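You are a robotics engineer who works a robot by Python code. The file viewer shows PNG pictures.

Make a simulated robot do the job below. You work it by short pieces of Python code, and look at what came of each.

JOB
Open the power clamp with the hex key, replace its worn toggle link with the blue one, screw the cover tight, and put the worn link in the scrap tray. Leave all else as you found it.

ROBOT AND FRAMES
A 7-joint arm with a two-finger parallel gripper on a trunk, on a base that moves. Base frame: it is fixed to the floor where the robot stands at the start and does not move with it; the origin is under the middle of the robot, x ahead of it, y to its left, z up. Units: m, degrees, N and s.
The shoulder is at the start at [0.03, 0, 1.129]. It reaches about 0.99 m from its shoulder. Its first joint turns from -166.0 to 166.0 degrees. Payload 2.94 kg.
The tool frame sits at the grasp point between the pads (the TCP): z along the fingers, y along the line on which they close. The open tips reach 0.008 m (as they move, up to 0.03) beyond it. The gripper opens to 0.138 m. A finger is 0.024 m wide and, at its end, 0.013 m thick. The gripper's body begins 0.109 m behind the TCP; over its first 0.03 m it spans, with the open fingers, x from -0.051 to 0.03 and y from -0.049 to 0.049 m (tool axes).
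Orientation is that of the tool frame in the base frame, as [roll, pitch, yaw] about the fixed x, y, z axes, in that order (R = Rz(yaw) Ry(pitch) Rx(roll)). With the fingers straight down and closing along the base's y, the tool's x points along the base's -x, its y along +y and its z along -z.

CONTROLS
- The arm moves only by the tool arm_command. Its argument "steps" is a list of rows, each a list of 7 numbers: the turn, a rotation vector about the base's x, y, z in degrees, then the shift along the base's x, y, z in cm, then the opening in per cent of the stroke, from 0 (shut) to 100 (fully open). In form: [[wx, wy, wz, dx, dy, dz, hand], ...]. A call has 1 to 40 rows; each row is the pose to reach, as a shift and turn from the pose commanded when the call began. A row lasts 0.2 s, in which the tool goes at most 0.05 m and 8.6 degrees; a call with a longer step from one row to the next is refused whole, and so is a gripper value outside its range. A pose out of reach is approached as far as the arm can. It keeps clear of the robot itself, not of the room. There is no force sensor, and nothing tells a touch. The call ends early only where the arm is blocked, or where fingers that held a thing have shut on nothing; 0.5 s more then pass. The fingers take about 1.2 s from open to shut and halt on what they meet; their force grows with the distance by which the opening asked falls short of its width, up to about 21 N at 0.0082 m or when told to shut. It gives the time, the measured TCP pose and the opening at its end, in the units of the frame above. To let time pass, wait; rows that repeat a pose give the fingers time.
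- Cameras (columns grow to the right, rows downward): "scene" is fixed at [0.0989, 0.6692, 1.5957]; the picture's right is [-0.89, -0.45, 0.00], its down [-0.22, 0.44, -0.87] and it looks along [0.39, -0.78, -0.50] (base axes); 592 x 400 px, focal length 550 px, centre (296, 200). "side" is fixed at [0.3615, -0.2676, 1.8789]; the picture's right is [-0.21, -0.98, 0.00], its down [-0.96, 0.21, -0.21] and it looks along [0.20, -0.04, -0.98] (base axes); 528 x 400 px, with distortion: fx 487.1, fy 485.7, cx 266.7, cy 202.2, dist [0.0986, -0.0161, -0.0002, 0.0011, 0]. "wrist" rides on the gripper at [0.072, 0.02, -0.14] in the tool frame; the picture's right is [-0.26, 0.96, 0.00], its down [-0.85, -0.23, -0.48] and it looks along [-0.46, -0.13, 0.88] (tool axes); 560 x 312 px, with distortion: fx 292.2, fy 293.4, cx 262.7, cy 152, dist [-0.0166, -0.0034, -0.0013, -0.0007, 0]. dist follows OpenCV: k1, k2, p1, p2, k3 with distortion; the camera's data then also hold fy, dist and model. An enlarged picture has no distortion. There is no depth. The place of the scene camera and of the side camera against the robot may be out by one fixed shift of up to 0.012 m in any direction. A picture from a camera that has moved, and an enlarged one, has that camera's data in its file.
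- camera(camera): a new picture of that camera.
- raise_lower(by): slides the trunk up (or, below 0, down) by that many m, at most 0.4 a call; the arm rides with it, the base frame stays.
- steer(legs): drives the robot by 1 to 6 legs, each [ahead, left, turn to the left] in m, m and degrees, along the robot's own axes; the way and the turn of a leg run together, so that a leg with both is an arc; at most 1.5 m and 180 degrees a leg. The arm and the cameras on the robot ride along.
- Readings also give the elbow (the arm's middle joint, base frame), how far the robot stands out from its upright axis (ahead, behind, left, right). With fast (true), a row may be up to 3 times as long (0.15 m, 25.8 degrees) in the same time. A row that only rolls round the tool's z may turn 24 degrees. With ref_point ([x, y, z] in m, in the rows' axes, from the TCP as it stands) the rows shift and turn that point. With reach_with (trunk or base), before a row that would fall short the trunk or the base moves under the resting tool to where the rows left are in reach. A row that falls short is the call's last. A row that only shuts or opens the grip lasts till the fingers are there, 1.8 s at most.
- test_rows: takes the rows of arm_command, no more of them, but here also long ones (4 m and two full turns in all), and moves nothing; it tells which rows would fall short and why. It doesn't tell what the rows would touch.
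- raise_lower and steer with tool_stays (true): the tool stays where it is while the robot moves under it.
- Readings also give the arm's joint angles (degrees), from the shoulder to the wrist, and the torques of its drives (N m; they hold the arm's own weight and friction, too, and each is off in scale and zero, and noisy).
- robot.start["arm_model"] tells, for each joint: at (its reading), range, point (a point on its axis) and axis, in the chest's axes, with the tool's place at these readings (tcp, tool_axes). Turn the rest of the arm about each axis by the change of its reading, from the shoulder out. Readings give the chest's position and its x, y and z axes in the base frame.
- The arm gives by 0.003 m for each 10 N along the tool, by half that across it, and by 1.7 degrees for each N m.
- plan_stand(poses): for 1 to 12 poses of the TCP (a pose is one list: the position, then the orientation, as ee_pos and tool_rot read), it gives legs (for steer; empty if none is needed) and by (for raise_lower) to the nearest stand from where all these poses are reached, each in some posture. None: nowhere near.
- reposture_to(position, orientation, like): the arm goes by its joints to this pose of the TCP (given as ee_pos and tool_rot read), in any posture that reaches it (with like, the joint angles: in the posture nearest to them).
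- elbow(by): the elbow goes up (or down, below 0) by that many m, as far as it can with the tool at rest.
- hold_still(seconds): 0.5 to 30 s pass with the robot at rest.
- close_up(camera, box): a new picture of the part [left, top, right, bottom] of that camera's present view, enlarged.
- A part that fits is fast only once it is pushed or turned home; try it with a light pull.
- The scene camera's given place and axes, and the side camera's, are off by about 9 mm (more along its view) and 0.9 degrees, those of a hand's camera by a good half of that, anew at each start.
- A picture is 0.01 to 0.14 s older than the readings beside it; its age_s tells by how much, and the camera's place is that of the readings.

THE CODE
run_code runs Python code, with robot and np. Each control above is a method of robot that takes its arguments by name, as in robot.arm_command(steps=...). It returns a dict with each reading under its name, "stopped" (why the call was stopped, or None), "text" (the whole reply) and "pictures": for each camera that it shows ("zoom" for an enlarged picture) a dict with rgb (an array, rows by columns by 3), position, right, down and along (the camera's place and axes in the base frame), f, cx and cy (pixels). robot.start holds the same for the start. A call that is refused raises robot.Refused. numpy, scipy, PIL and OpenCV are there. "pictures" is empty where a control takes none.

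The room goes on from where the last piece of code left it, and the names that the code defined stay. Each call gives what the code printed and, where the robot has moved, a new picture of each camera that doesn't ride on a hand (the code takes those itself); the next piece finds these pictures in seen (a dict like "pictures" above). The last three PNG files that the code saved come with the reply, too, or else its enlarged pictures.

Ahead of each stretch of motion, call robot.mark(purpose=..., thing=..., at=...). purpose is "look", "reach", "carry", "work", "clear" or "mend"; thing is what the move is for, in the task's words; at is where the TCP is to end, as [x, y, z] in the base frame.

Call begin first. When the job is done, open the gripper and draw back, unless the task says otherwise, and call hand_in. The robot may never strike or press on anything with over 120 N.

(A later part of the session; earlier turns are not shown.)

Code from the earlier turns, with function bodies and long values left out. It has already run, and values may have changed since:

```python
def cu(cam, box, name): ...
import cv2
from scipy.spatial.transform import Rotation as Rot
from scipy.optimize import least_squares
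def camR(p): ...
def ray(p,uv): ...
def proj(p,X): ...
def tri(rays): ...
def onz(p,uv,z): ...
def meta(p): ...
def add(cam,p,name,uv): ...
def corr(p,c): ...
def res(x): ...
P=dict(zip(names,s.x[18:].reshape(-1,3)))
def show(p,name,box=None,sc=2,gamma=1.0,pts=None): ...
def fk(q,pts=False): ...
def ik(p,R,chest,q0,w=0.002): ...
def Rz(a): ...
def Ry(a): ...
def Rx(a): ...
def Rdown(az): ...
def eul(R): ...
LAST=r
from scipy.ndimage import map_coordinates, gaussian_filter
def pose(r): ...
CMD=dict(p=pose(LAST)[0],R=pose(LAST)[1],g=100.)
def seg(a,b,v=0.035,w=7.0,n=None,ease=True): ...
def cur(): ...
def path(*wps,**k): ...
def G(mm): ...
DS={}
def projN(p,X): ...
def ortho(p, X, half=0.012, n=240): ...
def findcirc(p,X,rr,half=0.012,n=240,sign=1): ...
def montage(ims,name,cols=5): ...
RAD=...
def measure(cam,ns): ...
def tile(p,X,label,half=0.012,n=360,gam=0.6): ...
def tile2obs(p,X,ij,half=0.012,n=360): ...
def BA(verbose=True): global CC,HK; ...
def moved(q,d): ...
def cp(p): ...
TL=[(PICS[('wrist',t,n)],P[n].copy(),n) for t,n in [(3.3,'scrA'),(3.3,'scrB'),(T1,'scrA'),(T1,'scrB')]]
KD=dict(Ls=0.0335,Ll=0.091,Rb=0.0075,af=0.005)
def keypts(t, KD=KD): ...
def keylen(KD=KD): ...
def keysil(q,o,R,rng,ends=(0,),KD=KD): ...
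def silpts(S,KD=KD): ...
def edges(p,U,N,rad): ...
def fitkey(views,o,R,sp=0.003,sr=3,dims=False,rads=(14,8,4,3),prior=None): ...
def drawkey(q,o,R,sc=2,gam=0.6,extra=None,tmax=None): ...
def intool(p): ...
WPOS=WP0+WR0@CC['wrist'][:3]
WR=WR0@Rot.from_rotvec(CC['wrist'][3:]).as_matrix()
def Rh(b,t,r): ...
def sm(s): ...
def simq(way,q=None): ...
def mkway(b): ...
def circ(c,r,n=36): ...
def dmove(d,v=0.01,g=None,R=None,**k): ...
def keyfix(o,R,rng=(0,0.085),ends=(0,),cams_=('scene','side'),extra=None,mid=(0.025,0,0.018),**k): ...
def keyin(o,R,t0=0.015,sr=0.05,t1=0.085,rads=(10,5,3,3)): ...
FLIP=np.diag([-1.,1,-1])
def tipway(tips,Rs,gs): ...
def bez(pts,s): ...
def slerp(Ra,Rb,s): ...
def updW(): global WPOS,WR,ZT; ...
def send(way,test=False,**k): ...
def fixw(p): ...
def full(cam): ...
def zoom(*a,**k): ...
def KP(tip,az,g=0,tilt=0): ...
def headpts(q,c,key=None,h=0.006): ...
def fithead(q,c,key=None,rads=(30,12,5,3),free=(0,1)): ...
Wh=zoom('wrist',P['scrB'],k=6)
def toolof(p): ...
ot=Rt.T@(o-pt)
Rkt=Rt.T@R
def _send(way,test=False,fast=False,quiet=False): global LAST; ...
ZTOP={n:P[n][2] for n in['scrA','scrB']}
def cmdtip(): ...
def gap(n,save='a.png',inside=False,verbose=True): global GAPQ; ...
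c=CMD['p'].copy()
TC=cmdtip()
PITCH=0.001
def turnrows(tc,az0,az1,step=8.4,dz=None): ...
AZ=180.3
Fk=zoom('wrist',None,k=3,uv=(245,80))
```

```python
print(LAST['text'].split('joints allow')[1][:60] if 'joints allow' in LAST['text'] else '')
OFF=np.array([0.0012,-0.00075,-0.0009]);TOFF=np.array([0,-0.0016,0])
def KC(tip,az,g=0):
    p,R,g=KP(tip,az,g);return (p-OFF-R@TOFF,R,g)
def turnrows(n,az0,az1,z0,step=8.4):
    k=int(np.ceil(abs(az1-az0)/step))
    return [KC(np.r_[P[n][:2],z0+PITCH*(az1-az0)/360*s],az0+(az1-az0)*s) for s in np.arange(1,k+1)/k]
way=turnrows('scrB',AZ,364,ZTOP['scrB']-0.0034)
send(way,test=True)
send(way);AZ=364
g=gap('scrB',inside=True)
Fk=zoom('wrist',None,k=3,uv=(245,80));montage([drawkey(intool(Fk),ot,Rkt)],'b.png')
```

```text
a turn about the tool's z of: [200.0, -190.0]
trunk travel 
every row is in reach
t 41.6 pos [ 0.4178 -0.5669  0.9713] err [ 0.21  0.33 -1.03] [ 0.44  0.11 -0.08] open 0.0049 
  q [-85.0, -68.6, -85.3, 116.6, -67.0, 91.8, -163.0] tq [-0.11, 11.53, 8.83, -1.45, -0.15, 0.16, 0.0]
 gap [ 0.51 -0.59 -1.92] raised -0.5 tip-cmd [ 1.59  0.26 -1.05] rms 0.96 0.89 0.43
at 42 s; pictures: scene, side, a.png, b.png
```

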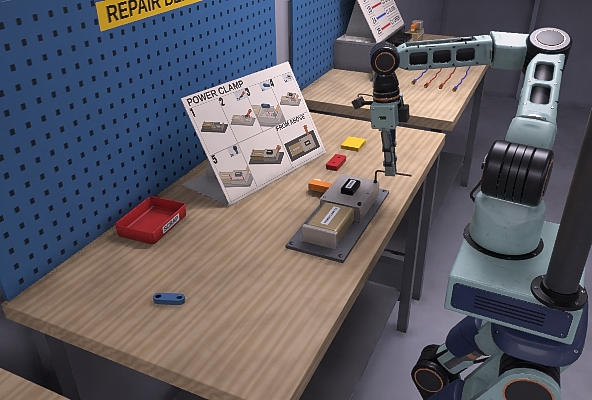

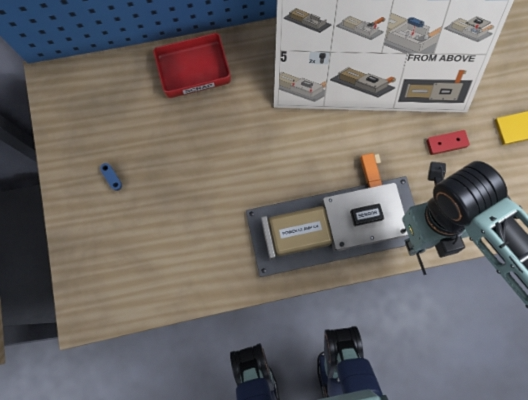

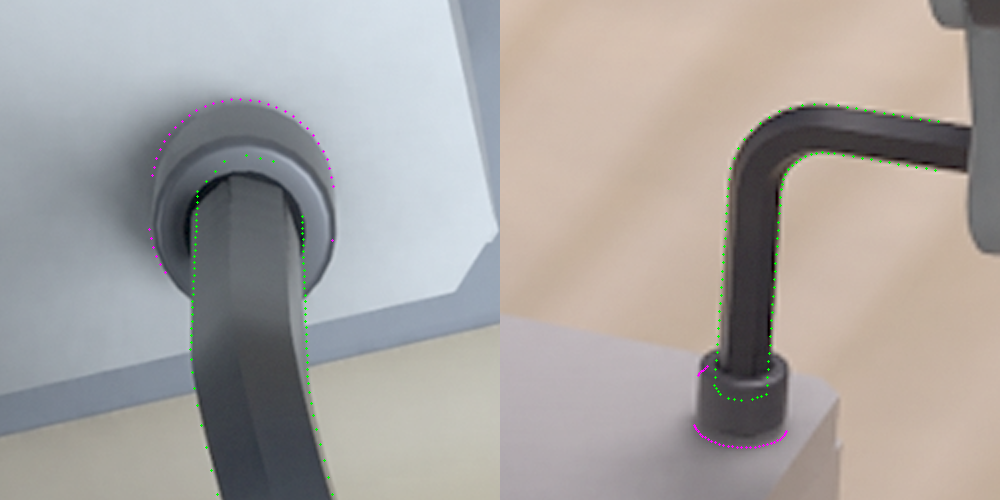

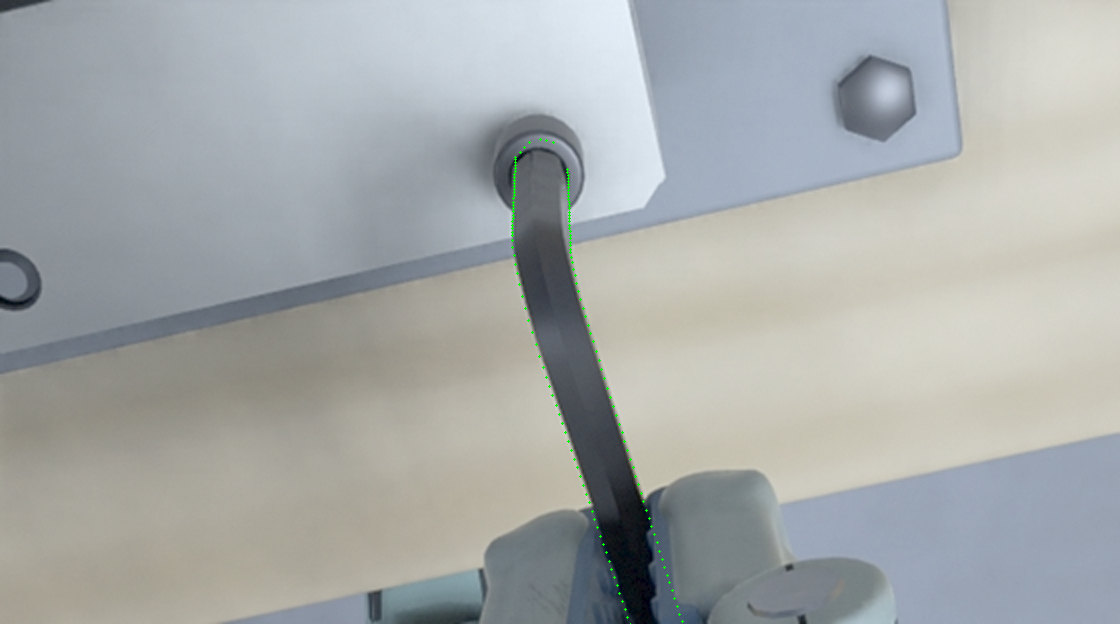

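```python
TEMPL={'scrA':TL[4][0],'scrB':TL[5][0]}
def headz(n,S,key=None,rng=(-0.001,0.012),free2=False):
    T=cp(TEMPL[n]);c=P[n]+[0,0,0.00022];u0=projN(T,c);px=T['f']/np.linalg.norm(T['position']-c)
    a,b=np.meshgrid(np.linspace(-0.006,0.006,49),np.linspace(-0.004,0.0045,35));m=(a/0.006)**2+((b-0.0005)/0.0041)**2<1
    U=u0+np.stack([a[m],b[m]],-1)*px;tv=map_coordinates(gaussian_filter(T['rgb'].mean(2),0.5),[U[:,1]-.5,U[:,0]-.5],order=3)
    g=gaussian_filter(S['rgb'].mean(2),0.5*S['f']/T['f']);out=[];zs=np.arange(rng[0],rng[1],0.00005)
    K=np.zeros(g.shape,np.uint8)
    if key is not None:
        KK=projN(S,key[0]+keypts(np.arange(0,0.06,0.002))@key[1].T)
        for i in range(len(KK)-1): cv2.fillConvexPoly(K,cv2.convexHull(np.vstack([KK[i],KK[i+1]]).astype(np.int32)),1)
        K=cv2.dilate(K,np.ones((9,9),np.uint8))
    for z in zs:
        V=projN(S,c+[0,0,z])+(U-u0)*S['f']/T['f']-.5;v=map_coordinates(g,[V[:,1],V[:,0]],order=1);ok=map_coordinates(K,[V[:,1],V[:,0]],order=0)==0
        out.append(np.corrcoef(v[ok],tv[ok])[0,1])
    k=int(np.nanargmax(out));return c[2]+zs[k],out[k]
def gap(n,save='a.png',inside=False,verbose=True):
    global GAPQ,GAPIM
    f=full('wrist');W=zoom('wrist',None,k=6,f=f,uv=proj(intool(f),ot)+[0,4]);t,Rt=W['tool'];c=np.r_[P[n][:2],ZTOP[n]]
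    S=cp(zoom('scene',P[n]+[0,0,0.014],k=12));R=Rt@Rkt;t=CMD['p']+OFF+Rt@TOFF;qt=intool(W);z0=c[2]-P[n][2]
    c[2],es=headz(n,S,(t+Rt@ot,R),rng=(z0-0.0025,z0+0.0025));ZTOP[n]=c[2];Xs=c+headpts(S,c,(t+Rt@ot,R))[0]
    for it,rad in enumerate((10,5,3)):
        q=dict(qt);q['position']=t+Rt@WPOS;q['right'],q['down'],q['along']=(Rt@WR).T
        cw,Xw,ew=fithead(q,c,(t+Rt@ot,R),rads=(22,10,4) if it==0 else (4,3));t+=c-cw
        d=c-(t+Rt@WPOS);d/=np.linalg.norm(d);o=t+Rt@ot
        Sl=keysil(S,o,R,[(0.007 if inside else 0.002,0.05)],() if inside else (0,));K=silpts(Sl)@R.T;N=np.array([s[4] for s in Sl]);U=projN(S,o+K);dd,ok=edges(S,U,N,rad);E=U+N*dd[:,None]
        s=least_squares(lambda x:np.r_[((projN(S,o+K+d*x[0])-E)*N).sum(1)[ok],x[0]/0.002],[0.],x_scale=0.001,loss='soft_l1',f_scale=0.5);t+=d*s.x[0]
    o=t+Rt@ot;q['position']=t+Rt@WPOS;GAPQ=(q,S,t,Rt)
    if verbose: print(' gap',((o-c)*1000).round(2),'raised',round((c[2]-P[n][2])*1000-0.22,2),'resid',((t-CMD['p']-OFF-Rt@TOFF)*1000).round(2),'q',round(es,2),round(ew,2),np.sqrt(np.mean(s.fun**2)).round(2))
    GAPIM=[drawkey(q,o,R,sc=2,extra=Xw+c-cw,tmax=0.05)[60:560,360:760],drawkey(S,o,R,sc=2,extra=Xs,tmax=0.05)[130:630,390:790]]
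    if save: montage(GAPIM,save)
    return o-c
g=gap('scrB',inside=True,save='b.png')
def backrows(n,az,h=0.006,tot=360):
    a=KC(np.r_[P[n][:2],ZTOP[n]+0.001],az);b=KC(np.r_[P[n][:2],ZTOP[n]+h],az);k=int(np.ceil(abs(tot)/23))
    return [a,b]+[(b[0],b[1]@Rz(tot*s),0) for s in np.arange(1,k+1)/k]
way=backrows('scrB',AZ);send(way,test=True)
```

```text
gap [ 0.12 -0.5  -3.29] raised 0.9 resid [ 0.24 -0.84  0.19] q 0.93 1.05 1.32
every row is in reach
at 42 s; pictures: scene, side, b.png
```

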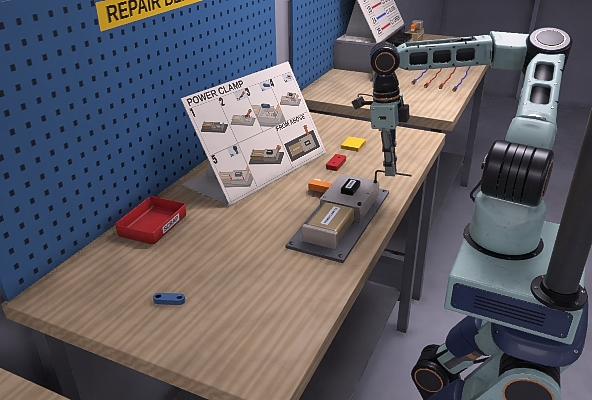

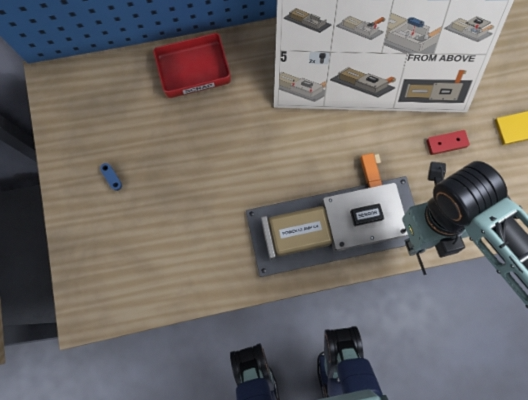

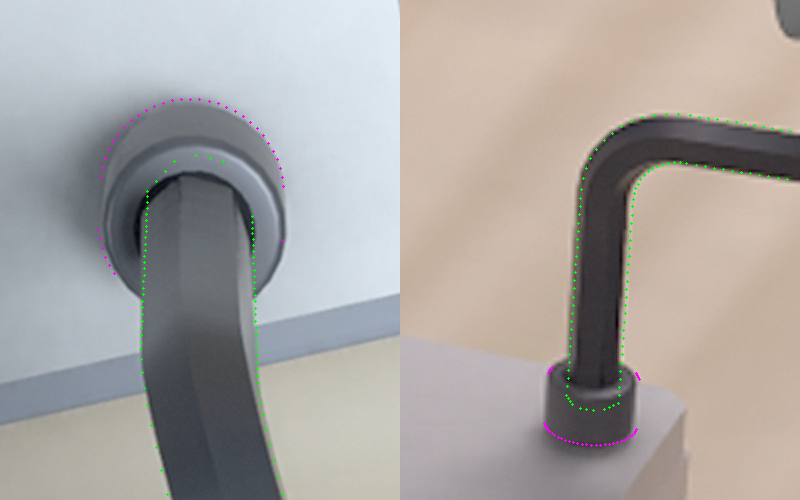

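```python
def fitrim(q,c,key=None,rads=(4,3),coarse=True):
    c=np.array(c,float);g=gaussian_filter(np.log(q['rgb'].mean(2)+10),0.8);th=np.linspace(0,2*np.pi,90,endpoint=False);D=np.stack([np.cos(th),np.sin(th),0*th],-1)
    r=0.00488;dz=np.array([0,0,-0.0005]);px=q['f']/np.linalg.norm(q['position']-c)
    K=np.zeros(g.shape,np.uint8)
    if key is not None:
        KK=projN(q,key[0]+keypts(np.arange(0,0.06,0.002))@key[1].T)
        for i in range(len(KK)-1): cv2.fillConvexPoly(K,cv2.convexHull(np.vstack([KK[i],KK[i+1]]).astype(np.int32)),1)
        K=cv2.dilate(K,np.ones((11,11),np.uint8))
    U=projN(q,c+dz+r*D);N=U-U.mean(0);N/=np.linalg.norm(N,axis=1)[:,None]
    I=lambda V,a=g,o=1: map_coordinates(a,[V[...,1]-.5,V[...,0]-.5],order=o,mode='nearest')
    rid=lambda V,N: np.minimum(I(V+2.5*N),I(V-2.5*N))-I(V)
    if coarse:
        sh=np.stack(np.meshgrid(np.arange(-36,37.),np.arange(-36,37.)),-1).reshape(-1,1,2);V=U+sh
        sc=(np.clip(rid(V,N),-0.03,0.12)*(I(V,K,0)==0)).sum(1);c=onz(q,projN(q,c)+sh[sc.argmax(),0],c[2])
    for rad in rads:
        U=projN(q,c+dz+r*D);s=np.arange(-rad,rad+.01,0.2);V=U[:,None]+N[:,None]*s[None,:,None];v=I(V,g,3);k=v.argmin(1);E=U+N*s[k][:,None]
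        ok=(k>0)&(k<len(s)-1)&(I(E,K,0)==0)&(rid(E,N)>0.02)
        sol=least_squares(lambda x:np.r_[((projN(q,c+[x[0],x[1],0]+dz+(r+x[2])*D)-E)*N).sum(1)[ok],(r+x[2]-0.00488)/0.0001],np.zeros(3),x_scale=0.001,loss='soft_l1',f_scale=0.5);c[:2]+=sol.x[:2];r+=sol.x[2]
    fitrim.r=r
    return c,(c+dz+r*D)[ok],np.sqrt(np.mean(sol.fun**2))
c,X,e=fitrim(cp(Wh),P['scrB']+[0,0,0.0002]);print((c-P['scrB'])*1000,fitrim.r,e,len(X))
_fithead=fithead
def fithead(q,c,key=None,rads=(30,12,5,3),free=(0,1)):
    return fitrim(q,c,key,coarse=rads[0]>10) if q['cam']=='wrist' else _fithead(q,c,key,rads,free)
g=gap('scrB',inside=True,save='b.png')
way=backrows('scrB',AZ);AZ-=360
way+=[KC(np.r_[P['scrB'][:2],ZTOP['scrB']+z],AZ) for z in(0.003,0.001)]
send(way)
g=gap('scrB')
```

```text
[ 0.072  -0.1086  0.2   ] 0.00470644774659614 0.3924800426971773 73
 gap [ 0.38 -0.36 -3.34] raised 0.92 resid [ 0.5  -0.7   0.16] q 0.93 0.4 0.51
t 46.1 pos [ 0.4184 -0.5664  0.976 ] err [ 0.81  0.83 -0.76] [0.14 0.09 0.15] open 0.0049 
  q [-106.7, -22.7, -134.4, 116.7, -25.4, 55.7, 162.1] tq [-0.04, 9.91, 2.21, -3.86, -0.25, 0.35, 0.07]
 gap [ 0.36 -0.61  1.12] raised 0.79 resid [ 0.42 -0.78  0.02] q 0.92 0.37 0.49
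at 46 s; pictures: scene, side, b.png, a.png
```

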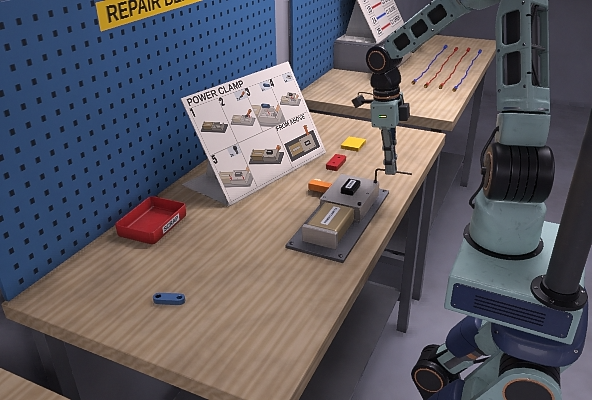

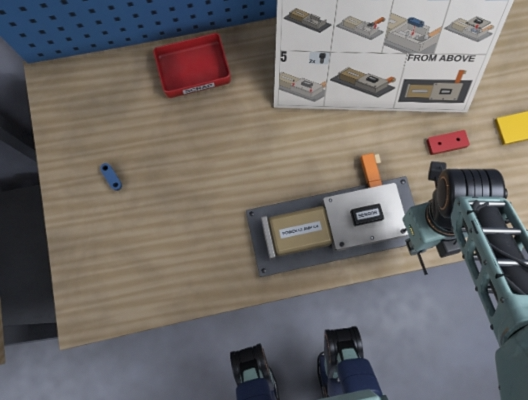

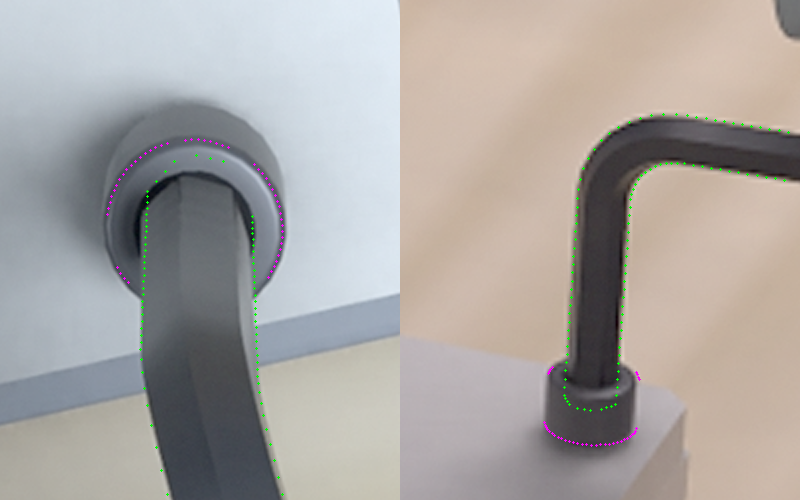

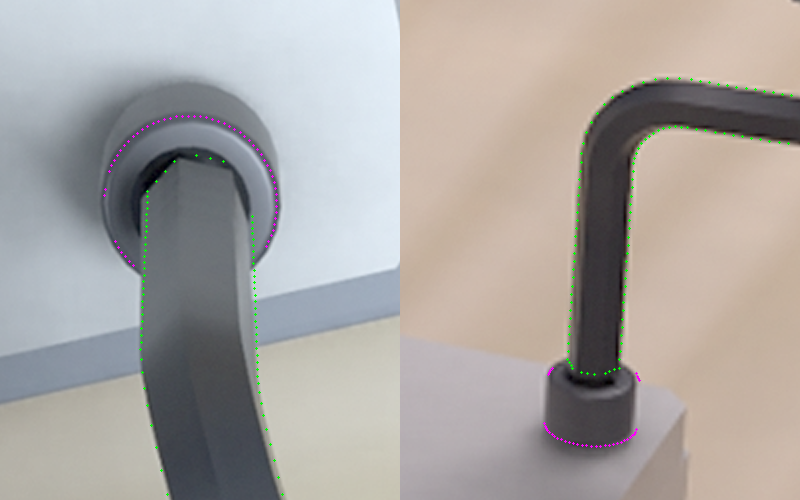

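```python
def keyside():
    # lateral (tool y) displacement of the key tip against the model, from the wrist close-up
    q,S,t,Rt=GAPQ;o=t+Rt@ot;R=Rt@Rkt
    Sl=keysil(q,o,R,[(0.019,0.043)],());K=silpts(Sl);N=np.array([s[4] for s in Sl]);x=np.zeros(2)
    f=lambda x: projN(q,o+K@R.T+np.outer(x[0]+x[1]*K[:,2]/0.033,Rt[:,1]))
    for rad in(10,4):
        U=f(x);d,ok=edges(q,U,N,rad);E=U+N*d[:,None]
        x=least_squares(lambda x:np.r_[((f(x)-E)*N).sum(1)[ok],x[1]/0.002],x,x_scale=0.001,loss='soft_l1',f_scale=0.5).x
    return x
def gap2(n,**k):
    g=gap(n,**k);x=keyside();g=g+GAPQ[3][:,1]*x[0];print('   keyside',(x*1000).round(2),'-> gap',(g*1000).round(2));return g
HOV=np.array([0.0004,-0.0004,0.0])
def seat(n,g,depth=0.0034):
    c=CMD['p'].copy();dz=-(g[2]+depth)
    send([(c+[-g[0],-g[1],dz*s],CMD['R'],0) for s in(0.3,0.65,1)],quiet=True)
    g=gap2(n,inside=True,save='b.png');return g
def stroke_out(n,back=True,ang=360):
    global AZ
    z0=ZTOP[n];way=turnrows(n,AZ,AZ+ang,z0-0.0033);ZTOP[n]+=PITCH*ang/360
    if back:
        way+=backrows(n,AZ+ang)+[KC(np.r_[P[n][:2],ZTOP[n]+z]-HOV,AZ+ang) for z in(0.003,0.001)];AZ+=ang-360
    else: AZ+=ang
    k=len(way)-40 if len(way)>40 else 0
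    if k: k=max(k,22);send(way[:k],quiet=True)
    send(way[k:])
    return gap2(n,inside=not back)
g=gap2('scrB',save=None)
g=seat('scrB',g)
if g[2]<-0.0025: g=stroke_out('scrB')
```

```text
gap [ 0.36 -0.61  1.1 ] raised 0.81 resid [ 0.42 -0.78  0.02] q 0.92 0.37 0.53
   keyside [-0.21  0.21] -> gap [ 0.35 -0.4   1.09]
 gap [ 0.32 -0.08 -3.38] raised 0.88 resid [ 0.67 -0.7   0.07] q 0.93 0.35 0.41
   keyside [ 0.11 -0.02] -> gap [ 0.33 -0.18 -3.37]
t 60.7 pos [ 0.4168 -0.5667  0.9773] err [-0.39  0.13 -0.42] [ 0.24  0.1  -0.16] open 0.0053 
  q [-105.4, -23.2, -132.8, 116.8, -26.1, 56.0, 163.1] tq [0.4, 10.35, 2.86, -3.45, -0.13, 0.2, 0.0]
 gap [-0.88  0.6  -0.02] raised 2.35 resid [-0.37  0.05 -0.48] q 0.94 0.36 1.09
   keyside [-0.32  0.34] -> gap [-0.9   0.92 -0.02]
at 61 s; pictures: scene, side, b.png, a.png
```

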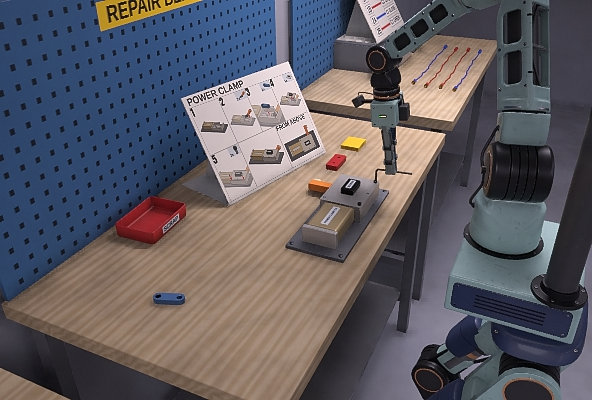

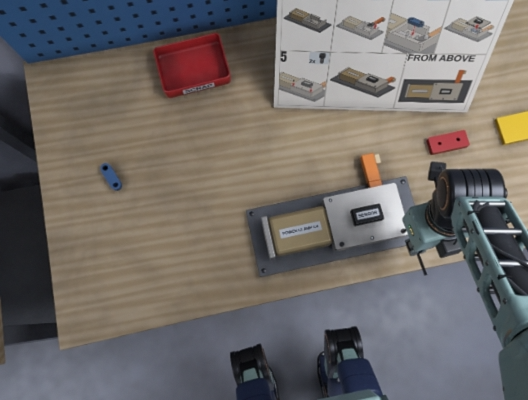

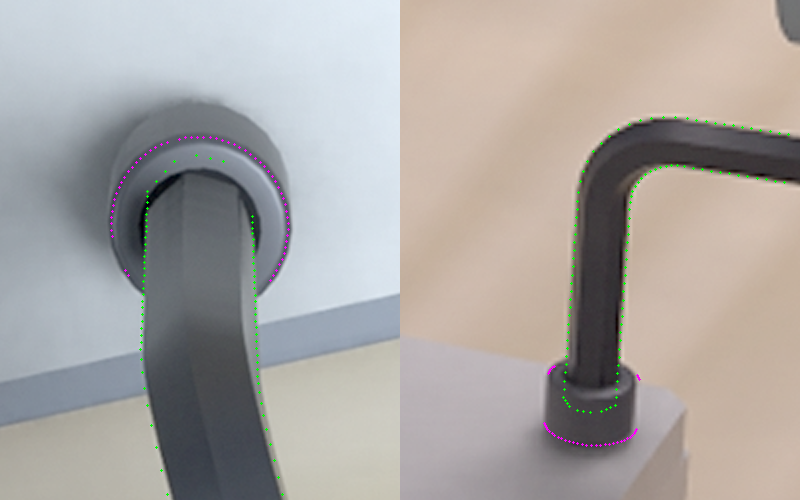

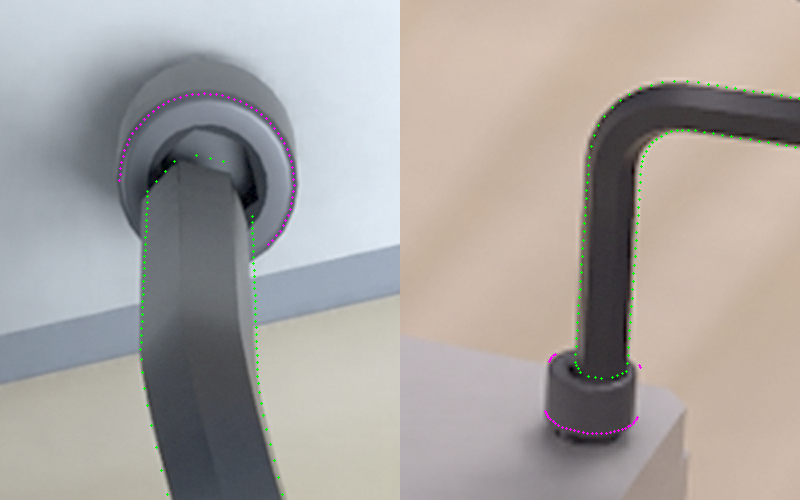

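```python
def handfix(ref='dowel',show_=None):
    # hand position from a fixed circle seen by the wrist camera (height from the command)
    f=full('wrist');W=zoom('wrist',P[ref],k=6,f=f);t,Rt=W['tool'];DS[W['stop']]=np.r_[0,0,CMD['p'][2]+OFF[2]-t[2],0,0,0]
    Y,r,sc_,vis=findcirc(W,P[ref],RAD[ref]);DS[W['stop']][:3]+=P[ref]-Y
    return toolof(W),vis
def rekey(t,Rt,tipvis=True):
    Fk=zoom('wrist',None,k=3,uv=(245,80));o,R=t+Rt@ot,Rt@Rkt;m=o+R@[0.035,0,0.015];Zs=zoom('scene',m,k=8);Zd=zoom('side',m,k=7)
    o,R=fitkey([(cp(Zs),[(0.004,0.042),(0.082,0.12)],(1,)),(cp(Zd),[(0.085,0.12)],(1,)),(cp(Fk),[(0.018,0.052)],())],o,R,rads=(8,4,3))
    montage([drawkey(cp(q),o,R,sc=1.5) for q in (Zs,Zd,Fk)],'c.png',2)
    return Rt.T@(o-t),Rt.T@R
(t,Rt),vis=handfix();print('resid',(t-CMD['p']-OFF-Rt@TOFF)*1000)
o_,R_=rekey(t,Rt);print(o_*1000,eul(FLIP@R_),'was',ot*1000,eul(FLIP@Rkt))
W=zoom('wrist',P['scrB'],k=8);c,X,e=fitrim(cp(W),np.r_[P['scrB'][:2],ZTOP['scrB']],(t+Rt@o_,Rt@R_));print('screw',(c-P['scrB'])*1000,'tip',(t+Rt@o_-c)*1000)
S=zoom('scene',P['scrB'],k=25);D=zoom('side',P['scrB'],k=25)
montage([drawkey(cp(q),t+Rt@o_,Rt@R_,sc=1.2,extra=circ(np.r_[P['scrB'][:2],ZTOP['scrB']-0.0005],0.005),tmax=0.03) for q in(S,D,W)],'a.png',2)
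```

```text
resid [-0.1081  0.0075  0.0177]
keyfit rms 0.3 [162, 79, 67]
[41.5286  0.3514 49.0478] [-1.2642  5.9238  0.1048] was [41.8924  0.636  48.1111] [-0.8563  7.315  -0.1352]
screw [0.0879 0.0177 2.5655] tip [-1.2044  0.7845 -0.401 ]
at 61 s; pictures: c.png, a.png
```

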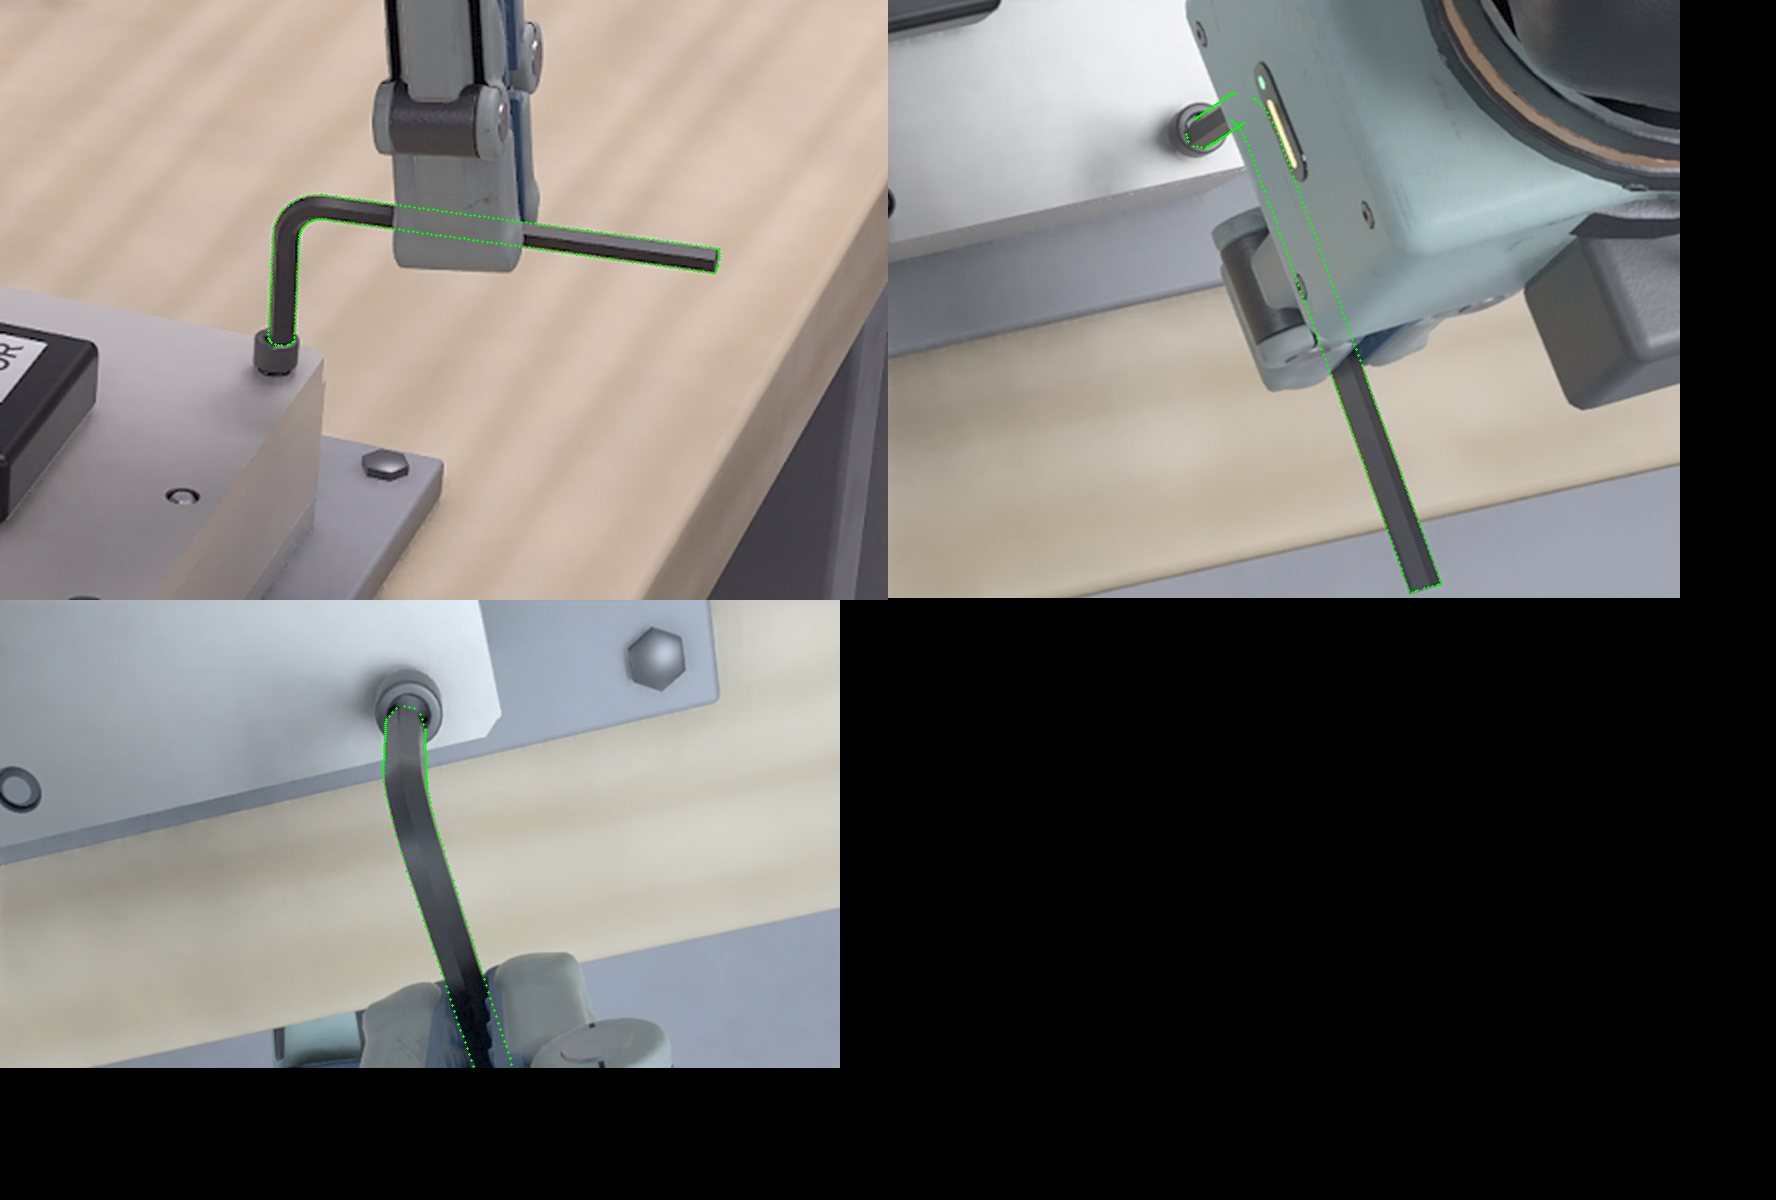

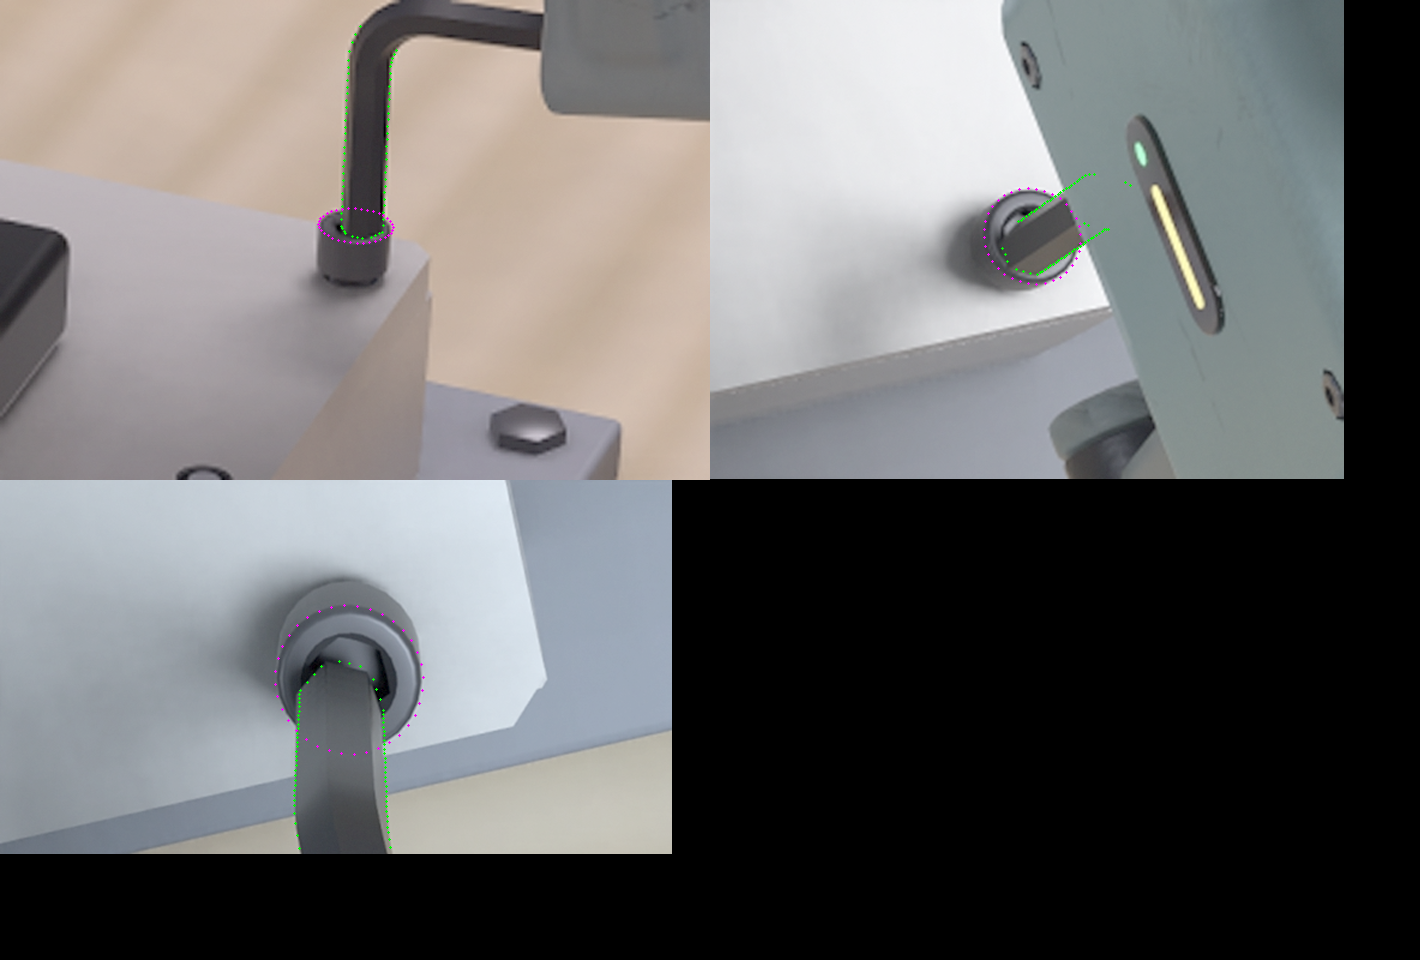

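```python
GP0=ot+Rkt@[0.037,0,KD['Ls']];print(GP0)
def gap3(n,save='a.png',update=True,inside=False,zr=0.0025):
    global ot,Rkt,GAPQ,RES,GAPIM
    f=full('wrist');W=zoom('wrist',None,k=6,f=f,uv=proj(intool(f),ot)+[0,4]);Fk=zoom('wrist',None,k=3,f=f,uv=(245,80));Rt=W['tool'][1]
    t=CMD['p']+OFF+Rt@TOFF;o,R=t+Rt@ot,Rt@Rkt;c=np.r_[P[n][:2],ZTOP[n]];z0=c[2]-P[n][2]
    m=o+R@[0.035,0,0.015];S=cp(zoom('scene',m,k=8));D=cp(zoom('side',m,k=7))
    c[2],es=headz(n,S,(o,R),rng=(z0-zr,z0+zr));ZTOP[n]=c[2];o_,R_=ot.copy(),Rkt.copy()
    def at(p):
        q=intool(p);q['position']=t+Rt@WPOS;q['right'],q['down'],q['along']=(Rt@WR).T;return q
    for it in range(3):
        cw,Xw,ew=fitrim(at(W),c,(t+Rt@o_,Rt@R_),coarse=it==0);t=t+c-cw
        if it==0: o=t+Rt@o_
        import io,contextlib
        with contextlib.redirect_stdout(io.StringIO()) as so:
            o,R=fitkey([(S,[(0.008 if inside else 0.005,0.042),(0.082,0.12)],(1,)),(at(Fk),[(0.018,0.052)],())],o,R,rads=(9,5,3) if it==0 else (4,3),sr=1.0)
        o_,R_=Rt.T@(o-t),Rt.T@R
        if it<2:
            dz=(o_+R_@[0.037,0,KD['Ls']]-GP0)[2];d=c-(t+Rt@WPOS);t=t+d/(d@Rt[:,2])*dz;o_=Rt.T@(o-t)
    RES=t-CMD['p']-OFF-Rt@TOFF;GAPQ=(at(W),S,t,Rt)
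    print(' gap',((o-c)*1000).round(2),'raised',round((c[2]-P[n][2])*1000-0.22,2),'resid',(RES*1000).round(2),'key',(o_*1000).round(2),eul(FLIP@R_).round(1),'q',round(es,2),round(ew,2),so.getvalue().strip()[7:])
    if update: ot,Rkt=o_,R_
    Xs=circ(c-[0,0,0.0005],0.005,24);u=(projN(S,c)*2).astype(int)
    GAPIM=[drawkey(at(W),o,R,sc=2,extra=Xw+c-cw,tmax=0.05)[80:480,380:740],drawkey(S,o,R,sc=2,extra=Xs)[max(0,u[1]-300):u[1]+100,max(0,u[0]-100):u[0]+260]]
    if save: montage(GAPIM,save)
    return o-c
g=gap3('scrB',save=None)
def top(n,z=0): return np.r_[P[n][:2],ZTOP[n]+z]
send([KC(top('scrB',0.0006)-RES,AZ)])
g=gap3('scrB')
```

```text
[0.001 0.001 0.02 ]
 gap [-1.13  0.79 -0.21] raised 2.12 resid [-0.13 -0.01  0.1 ] key [41.56  0.34 49.17] [-1.3  5.8 -0.1] q 0.97 0.37 rms 0.31 [159, 67]
t 61.1 pos [ 0.4168 -0.5654  0.9755] err [ 0.04  1.68 -2.03] [ 0.24  0.11 -0.18] open 0.0053 
  q [-104.4, -22.2, -132.4, 118.2, -25.8, 53.8, 162.8] tq [0.38, 9.98, 2.77, -3.59, -0.11, 0.14, 0.0]
 gap [-0.39  1.26 -0.52] raised 2.09 resid [-0.22  0.39 -0.85] key [41.47 -0.38 49.27] [-2.7  5.6 -0.3] q 0.97 0.34 rms 0.46 [159, 68]
at 61 s; pictures: scene, side, a.png
```

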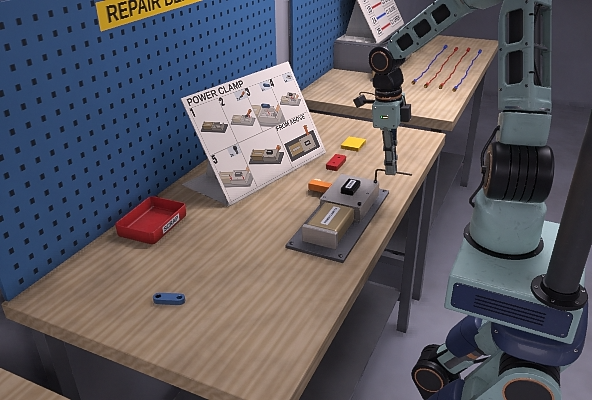

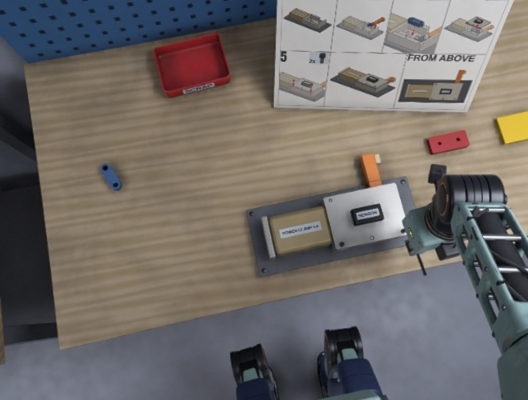

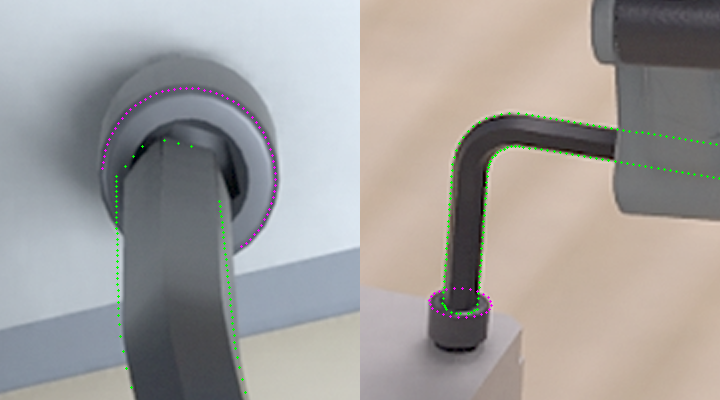

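```python
import io,contextlib
KROLL=-1.15;KY=0.00038;KYAW=-0.1
def gap3(n,save='a.png',update=True,inside=False,zr=0.0025):
    global ot,Rkt,GAPQ,RES,GAPIM
    f=full('wrist');W=zoom('wrist',None,k=6,f=f,uv=proj(intool(f),ot)+[0,4]);Fk=zoom('wrist',None,k=3,f=f,uv=(245,80));Rt=W['tool'][1]
    t=CMD['p']+OFF+Rt@TOFF;o,R=t+Rt@ot,Rt@Rkt;c=np.r_[P[n][:2],ZTOP[n]];z0=c[2]-P[n][2]
    m=o+R@[0.035,0,0.015];S=cp(zoom('scene',m,k=8))
    c[2],es=headz(n,S,(o,R),rng=(z0-zr,z0+zr));ZTOP[n]=c[2];o_,R_=ot.copy(),Rkt.copy()
    def at(p):
        q=intool(p);q['position']=t+Rt@WPOS;q['right'],q['down'],q['along']=(Rt@WR).T;return q
    def pri(o,R):
        e=eul(FLIP@Rt.T@R);w=0.1 if inside else 1
        return np.tile(w*np.array([(e[0]-KROLL)/0.2,(e[2]-KYAW)/0.2,((Rt.T@(o-t))[1]-KY)/0.00015]),6)
    for it in range(3):
        cw,Xw,ew=fitrim(at(W),c,(t+Rt@o_,Rt@R_),coarse=it==0);t=t+c-cw
        if it==0: o=t+Rt@o_
        with contextlib.redirect_stdout(io.StringIO()) as so:
            o,R=fitkey([(S,[(0.008 if inside else 0.005,0.042),(0.082,0.12)],(1,)),(at(Fk),[(0.022,0.052)],()),(at(W),[(0.021,0.043)],())],o,R,rads=(9,5,3) if it==0 else (4,3),sr=1.0,prior=pri)
        o_,R_=Rt.T@(o-t),Rt.T@R
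        if it<2:
            dz=(o_+R_@[0.037,0,KD['Ls']]-GP0)[2];d=c-(t+Rt@WPOS);t=t+d/(d@Rt[:,2])*dz;o_=Rt.T@(o-t)
    RES=t-CMD['p']-OFF-Rt@TOFF;GAPQ=(at(W),S,t,Rt)
    print(' gap',((o-c)*1000).round(2),'raised',round((c[2]-P[n][2])*1000-0.22,2),'resid',(RES*1000).round(2),'key',(o_*1000).round(2),eul(FLIP@R_).round(1),'q',round(es,2),round(ew,2),so.getvalue().strip()[7:])
    if update:
        ot=o_.copy();ot[1]=KY;Rkt=FLIP@Rot.from_euler('xyz',[KROLL,eul(FLIP@R_)[1],KYAW],degrees=True).as_matrix()
    Xs=circ(c-[0,0,0.0005],0.005,24);u=(projN(S,c)*2).astype(int)
    GAPIM=[drawkey(at(W),o,R,sc=2,extra=Xw+c-cw,tmax=0.05)[80:480,380:740],drawkey(S,o,R,sc=2,extra=Xs)[max(0,u[1]-300):u[1]+100,max(0,u[0]-100):u[0]+260]]
    if save: montage(GAPIM,save)
    return o-c
ot[1]=KY;Rkt=FLIP@Rot.from_euler('xyz',[KROLL,5.7,KYAW],degrees=True).as_matrix()
g=gap3('scrB',save='c.png')
def seat(n,g,depth=0.0034):
    c=CMD['p'].copy();dz=-(g[2]+depth);z1=min(0,max(-g[2]+0.0002,-0.0012))
    zs=[z1,z1+(dz-z1)*0.5,dz]
    send([(c+[-g[0],-g[1],z],CMD['R'],0) for z in zs],quiet=True)
    return gap3(n,inside=True,save='b.png')
g=seat('scrB',g)
```

```text
gap [-0.25  0.44 -0.49] raised 2.06 resid [-0.22  0.36 -0.89] key [41.54  0.42 49.24] [-1.2  5.7 -0.1] q 0.97 0.35 rms 0.48 [159, 60, 34]
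 gap [ 0.15  0.18 -0.46] raised -0.22 resid [ 0.71 -0.16 -0.27] key [40.94 -0.34 49.16] [-2.4  5.8 -0. ] q 0.91 0.33 rms 0.51 [152, 60, 31]
at 62 s; pictures: scene, side, c.png, b.png
```

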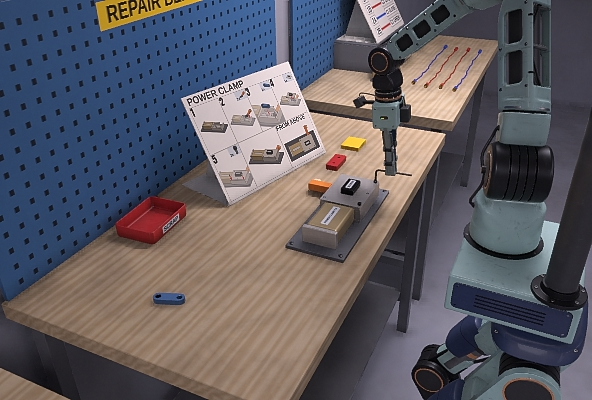

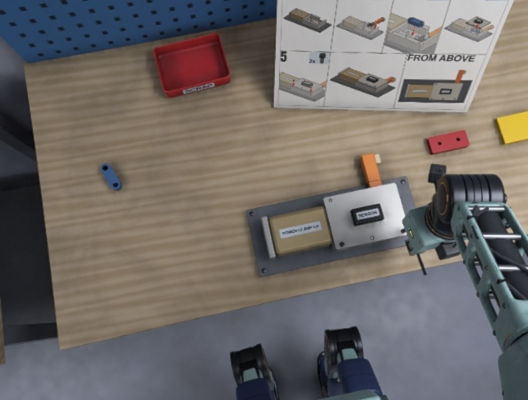

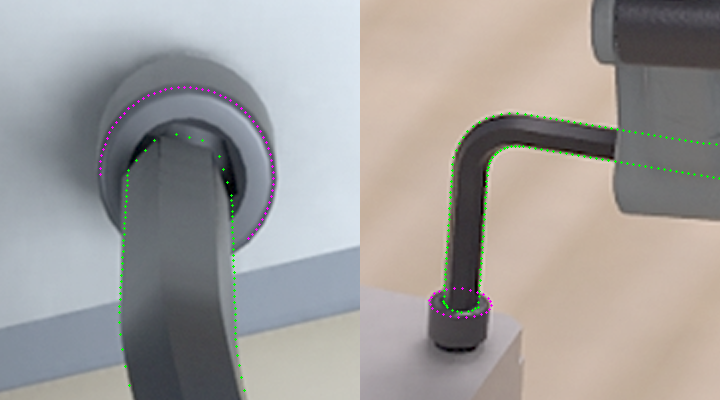

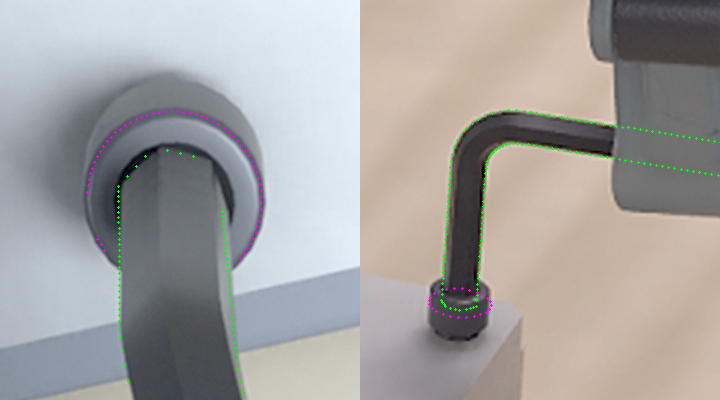

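```python
def headz(n,S,key=None,rng=(-0.001,0.012)):
    T=cp(TEMPL[n]);c=P[n]+[0,0,0.00022];u0=projN(T,c);px=T['f']/np.linalg.norm(T['position']-c);k_=S['f']/T['f']
    a,b=np.meshgrid(np.linspace(-0.007,0.007,57),np.linspace(-0.005,0.0045,39));m=(a/0.0072)**2+(np.minimum(b,0)/0.005)**2<1
    U=u0+np.stack([a[m],b[m]],-1)*px
    def prep(im,s):
        g=gaussian_filter(im.mean(2),s);return g
    tv=map_coordinates(prep(T['rgb'],0.6),[U[:,1]-.5,U[:,0]-.5],order=3);tv=np.minimum(tv/np.percentile(tv,85),0.8)
    g=prep(S['rgb'],0.6*k_);K=np.zeros(g.shape,np.uint8)
    if key is not None:
        KK=projN(S,key[0]+keypts(np.arange(0,0.06,0.002))@key[1].T)
        for i in range(len(KK)-1): cv2.fillConvexPoly(K,cv2.convexHull(np.vstack([KK[i],KK[i+1]]).astype(np.int32)),1)
        K=cv2.dilate(K,np.ones((7,7),np.uint8))
    V=projN(S,c+[0,0,np.mean(rng)])+(U-u0)*k_-.5;g=np.minimum(g/np.percentile(map_coordinates(g,[V[:,1],V[:,0]],order=1),85),0.8)
    best=(9,)
    for z in np.arange(rng[0],rng[1],0.00006):
        for du in np.arange(-4,4.1,0.34):
            V=projN(S,c+[0,0,z])+(U-u0)*k_-.5+[du,0];v=map_coordinates(g,[V[:,1],V[:,0]],order=1);ok=map_coordinates(K,[V[:,1],V[:,0]],order=0)==0
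            e=np.sqrt(np.mean((v[ok]-tv[ok])**2))
            if e<best[0]: best=(e,z,du)
    headz.du=best[2]+(projN(S,P[n]+SB[n])-projN(S,P[n]))[0];S['cx']=S['cx']+headz.du
    print('  head du mm',round(best[2]/(px*k_)*1000,2),end='')
    return c[2]+best[1],best[0]
SB={'scrA':np.array([-0.00017,0,0]),'scrB':np.array([0.00008,0,0])}
ZTOP['scrB']=P['scrB'][2]+0.0022
g=gap3('scrB',inside=True)
```

```text
head du mm 0.03 gap [ 0.09 -0.17 -2.62] raised 2.04 resid [ 0.12 -0.01 -0.1 ] key [41.45  0.2  49.17] [-1.5  5.8 -0.1] q 0.03 0.34 rms 0.52 [152, 60, 34]
at 62 s; pictures: a.png
```

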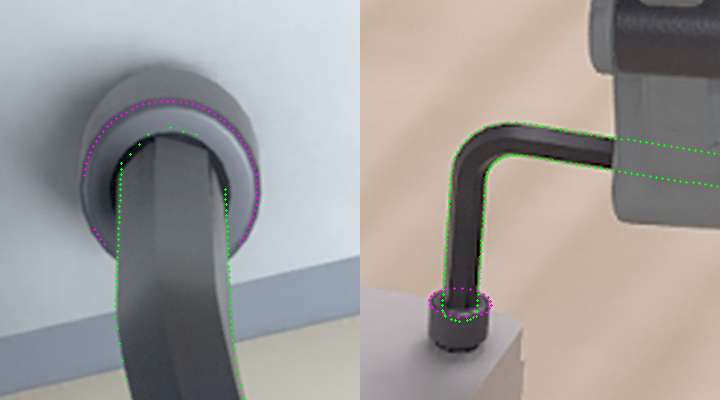

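```python
HOV=np.array([0.0001,-0.0003,-0.0002])
def stroke(n,ang,depth=0.0032):
    # turn by ang (+ = loosen), then lift the key just clear
    global AZ
    z0=ZTOP[n];way=turnrows(n,AZ,AZ+ang,z0-depth);ZTOP[n]+=PITCH*ang/360;AZ+=ang;s=np.sign(ang)
    way+=[KC(top(n,z),AZ-1.5*s) for z in(-depth+0.0005,-0.001,0.003)]
    if len(way)>40: send(way[:20],quiet=True);way=way[20:]
    send(way);g=gap3(n,save='c.png',zr=0.0015);return g,(ZTOP[n]-z0)*1000
def rollback(n,ang):
    global AZ
    b=KC(top(n,0.005),AZ);k=int(np.ceil(abs(ang)/23))
    way=[b]+[(b[0],b[1]@Rz(ang*s),0) for s in np.arange(1,k+1)/k];AZ-=ang
    way+=[KC(top(n,z)-HOV,AZ) for z in(0.003,0.001)]
    send(way);return gap3(n,zr=0.0008)
g,dz=stroke('scrB',360);print(dz)
```

```text
t 71.9 pos [ 0.4175 -0.5653  0.9804] err [ 0.82  0.99 -0.53] [-0.05  0.   -0.08] open 0.0047 
  q [-83.6, -67.6, -83.9, 117.9, -66.6, 90.8, -161.3] tq [0.41, 11.45, 8.01, -1.33, -0.09, 0.25, 0.07]
  head du mm 0.03 gap [-0.26 -0.16  2.72] raised 2.9 resid [0.25 0.11 0.05] key [41.06  0.52 49.61] [-1.2  5.2 -0.2] q 0.06 0.38 rms 0.46 [159, 60, 34]
0.8599999999999719
at 72 s; pictures: scene, side, c.png
```

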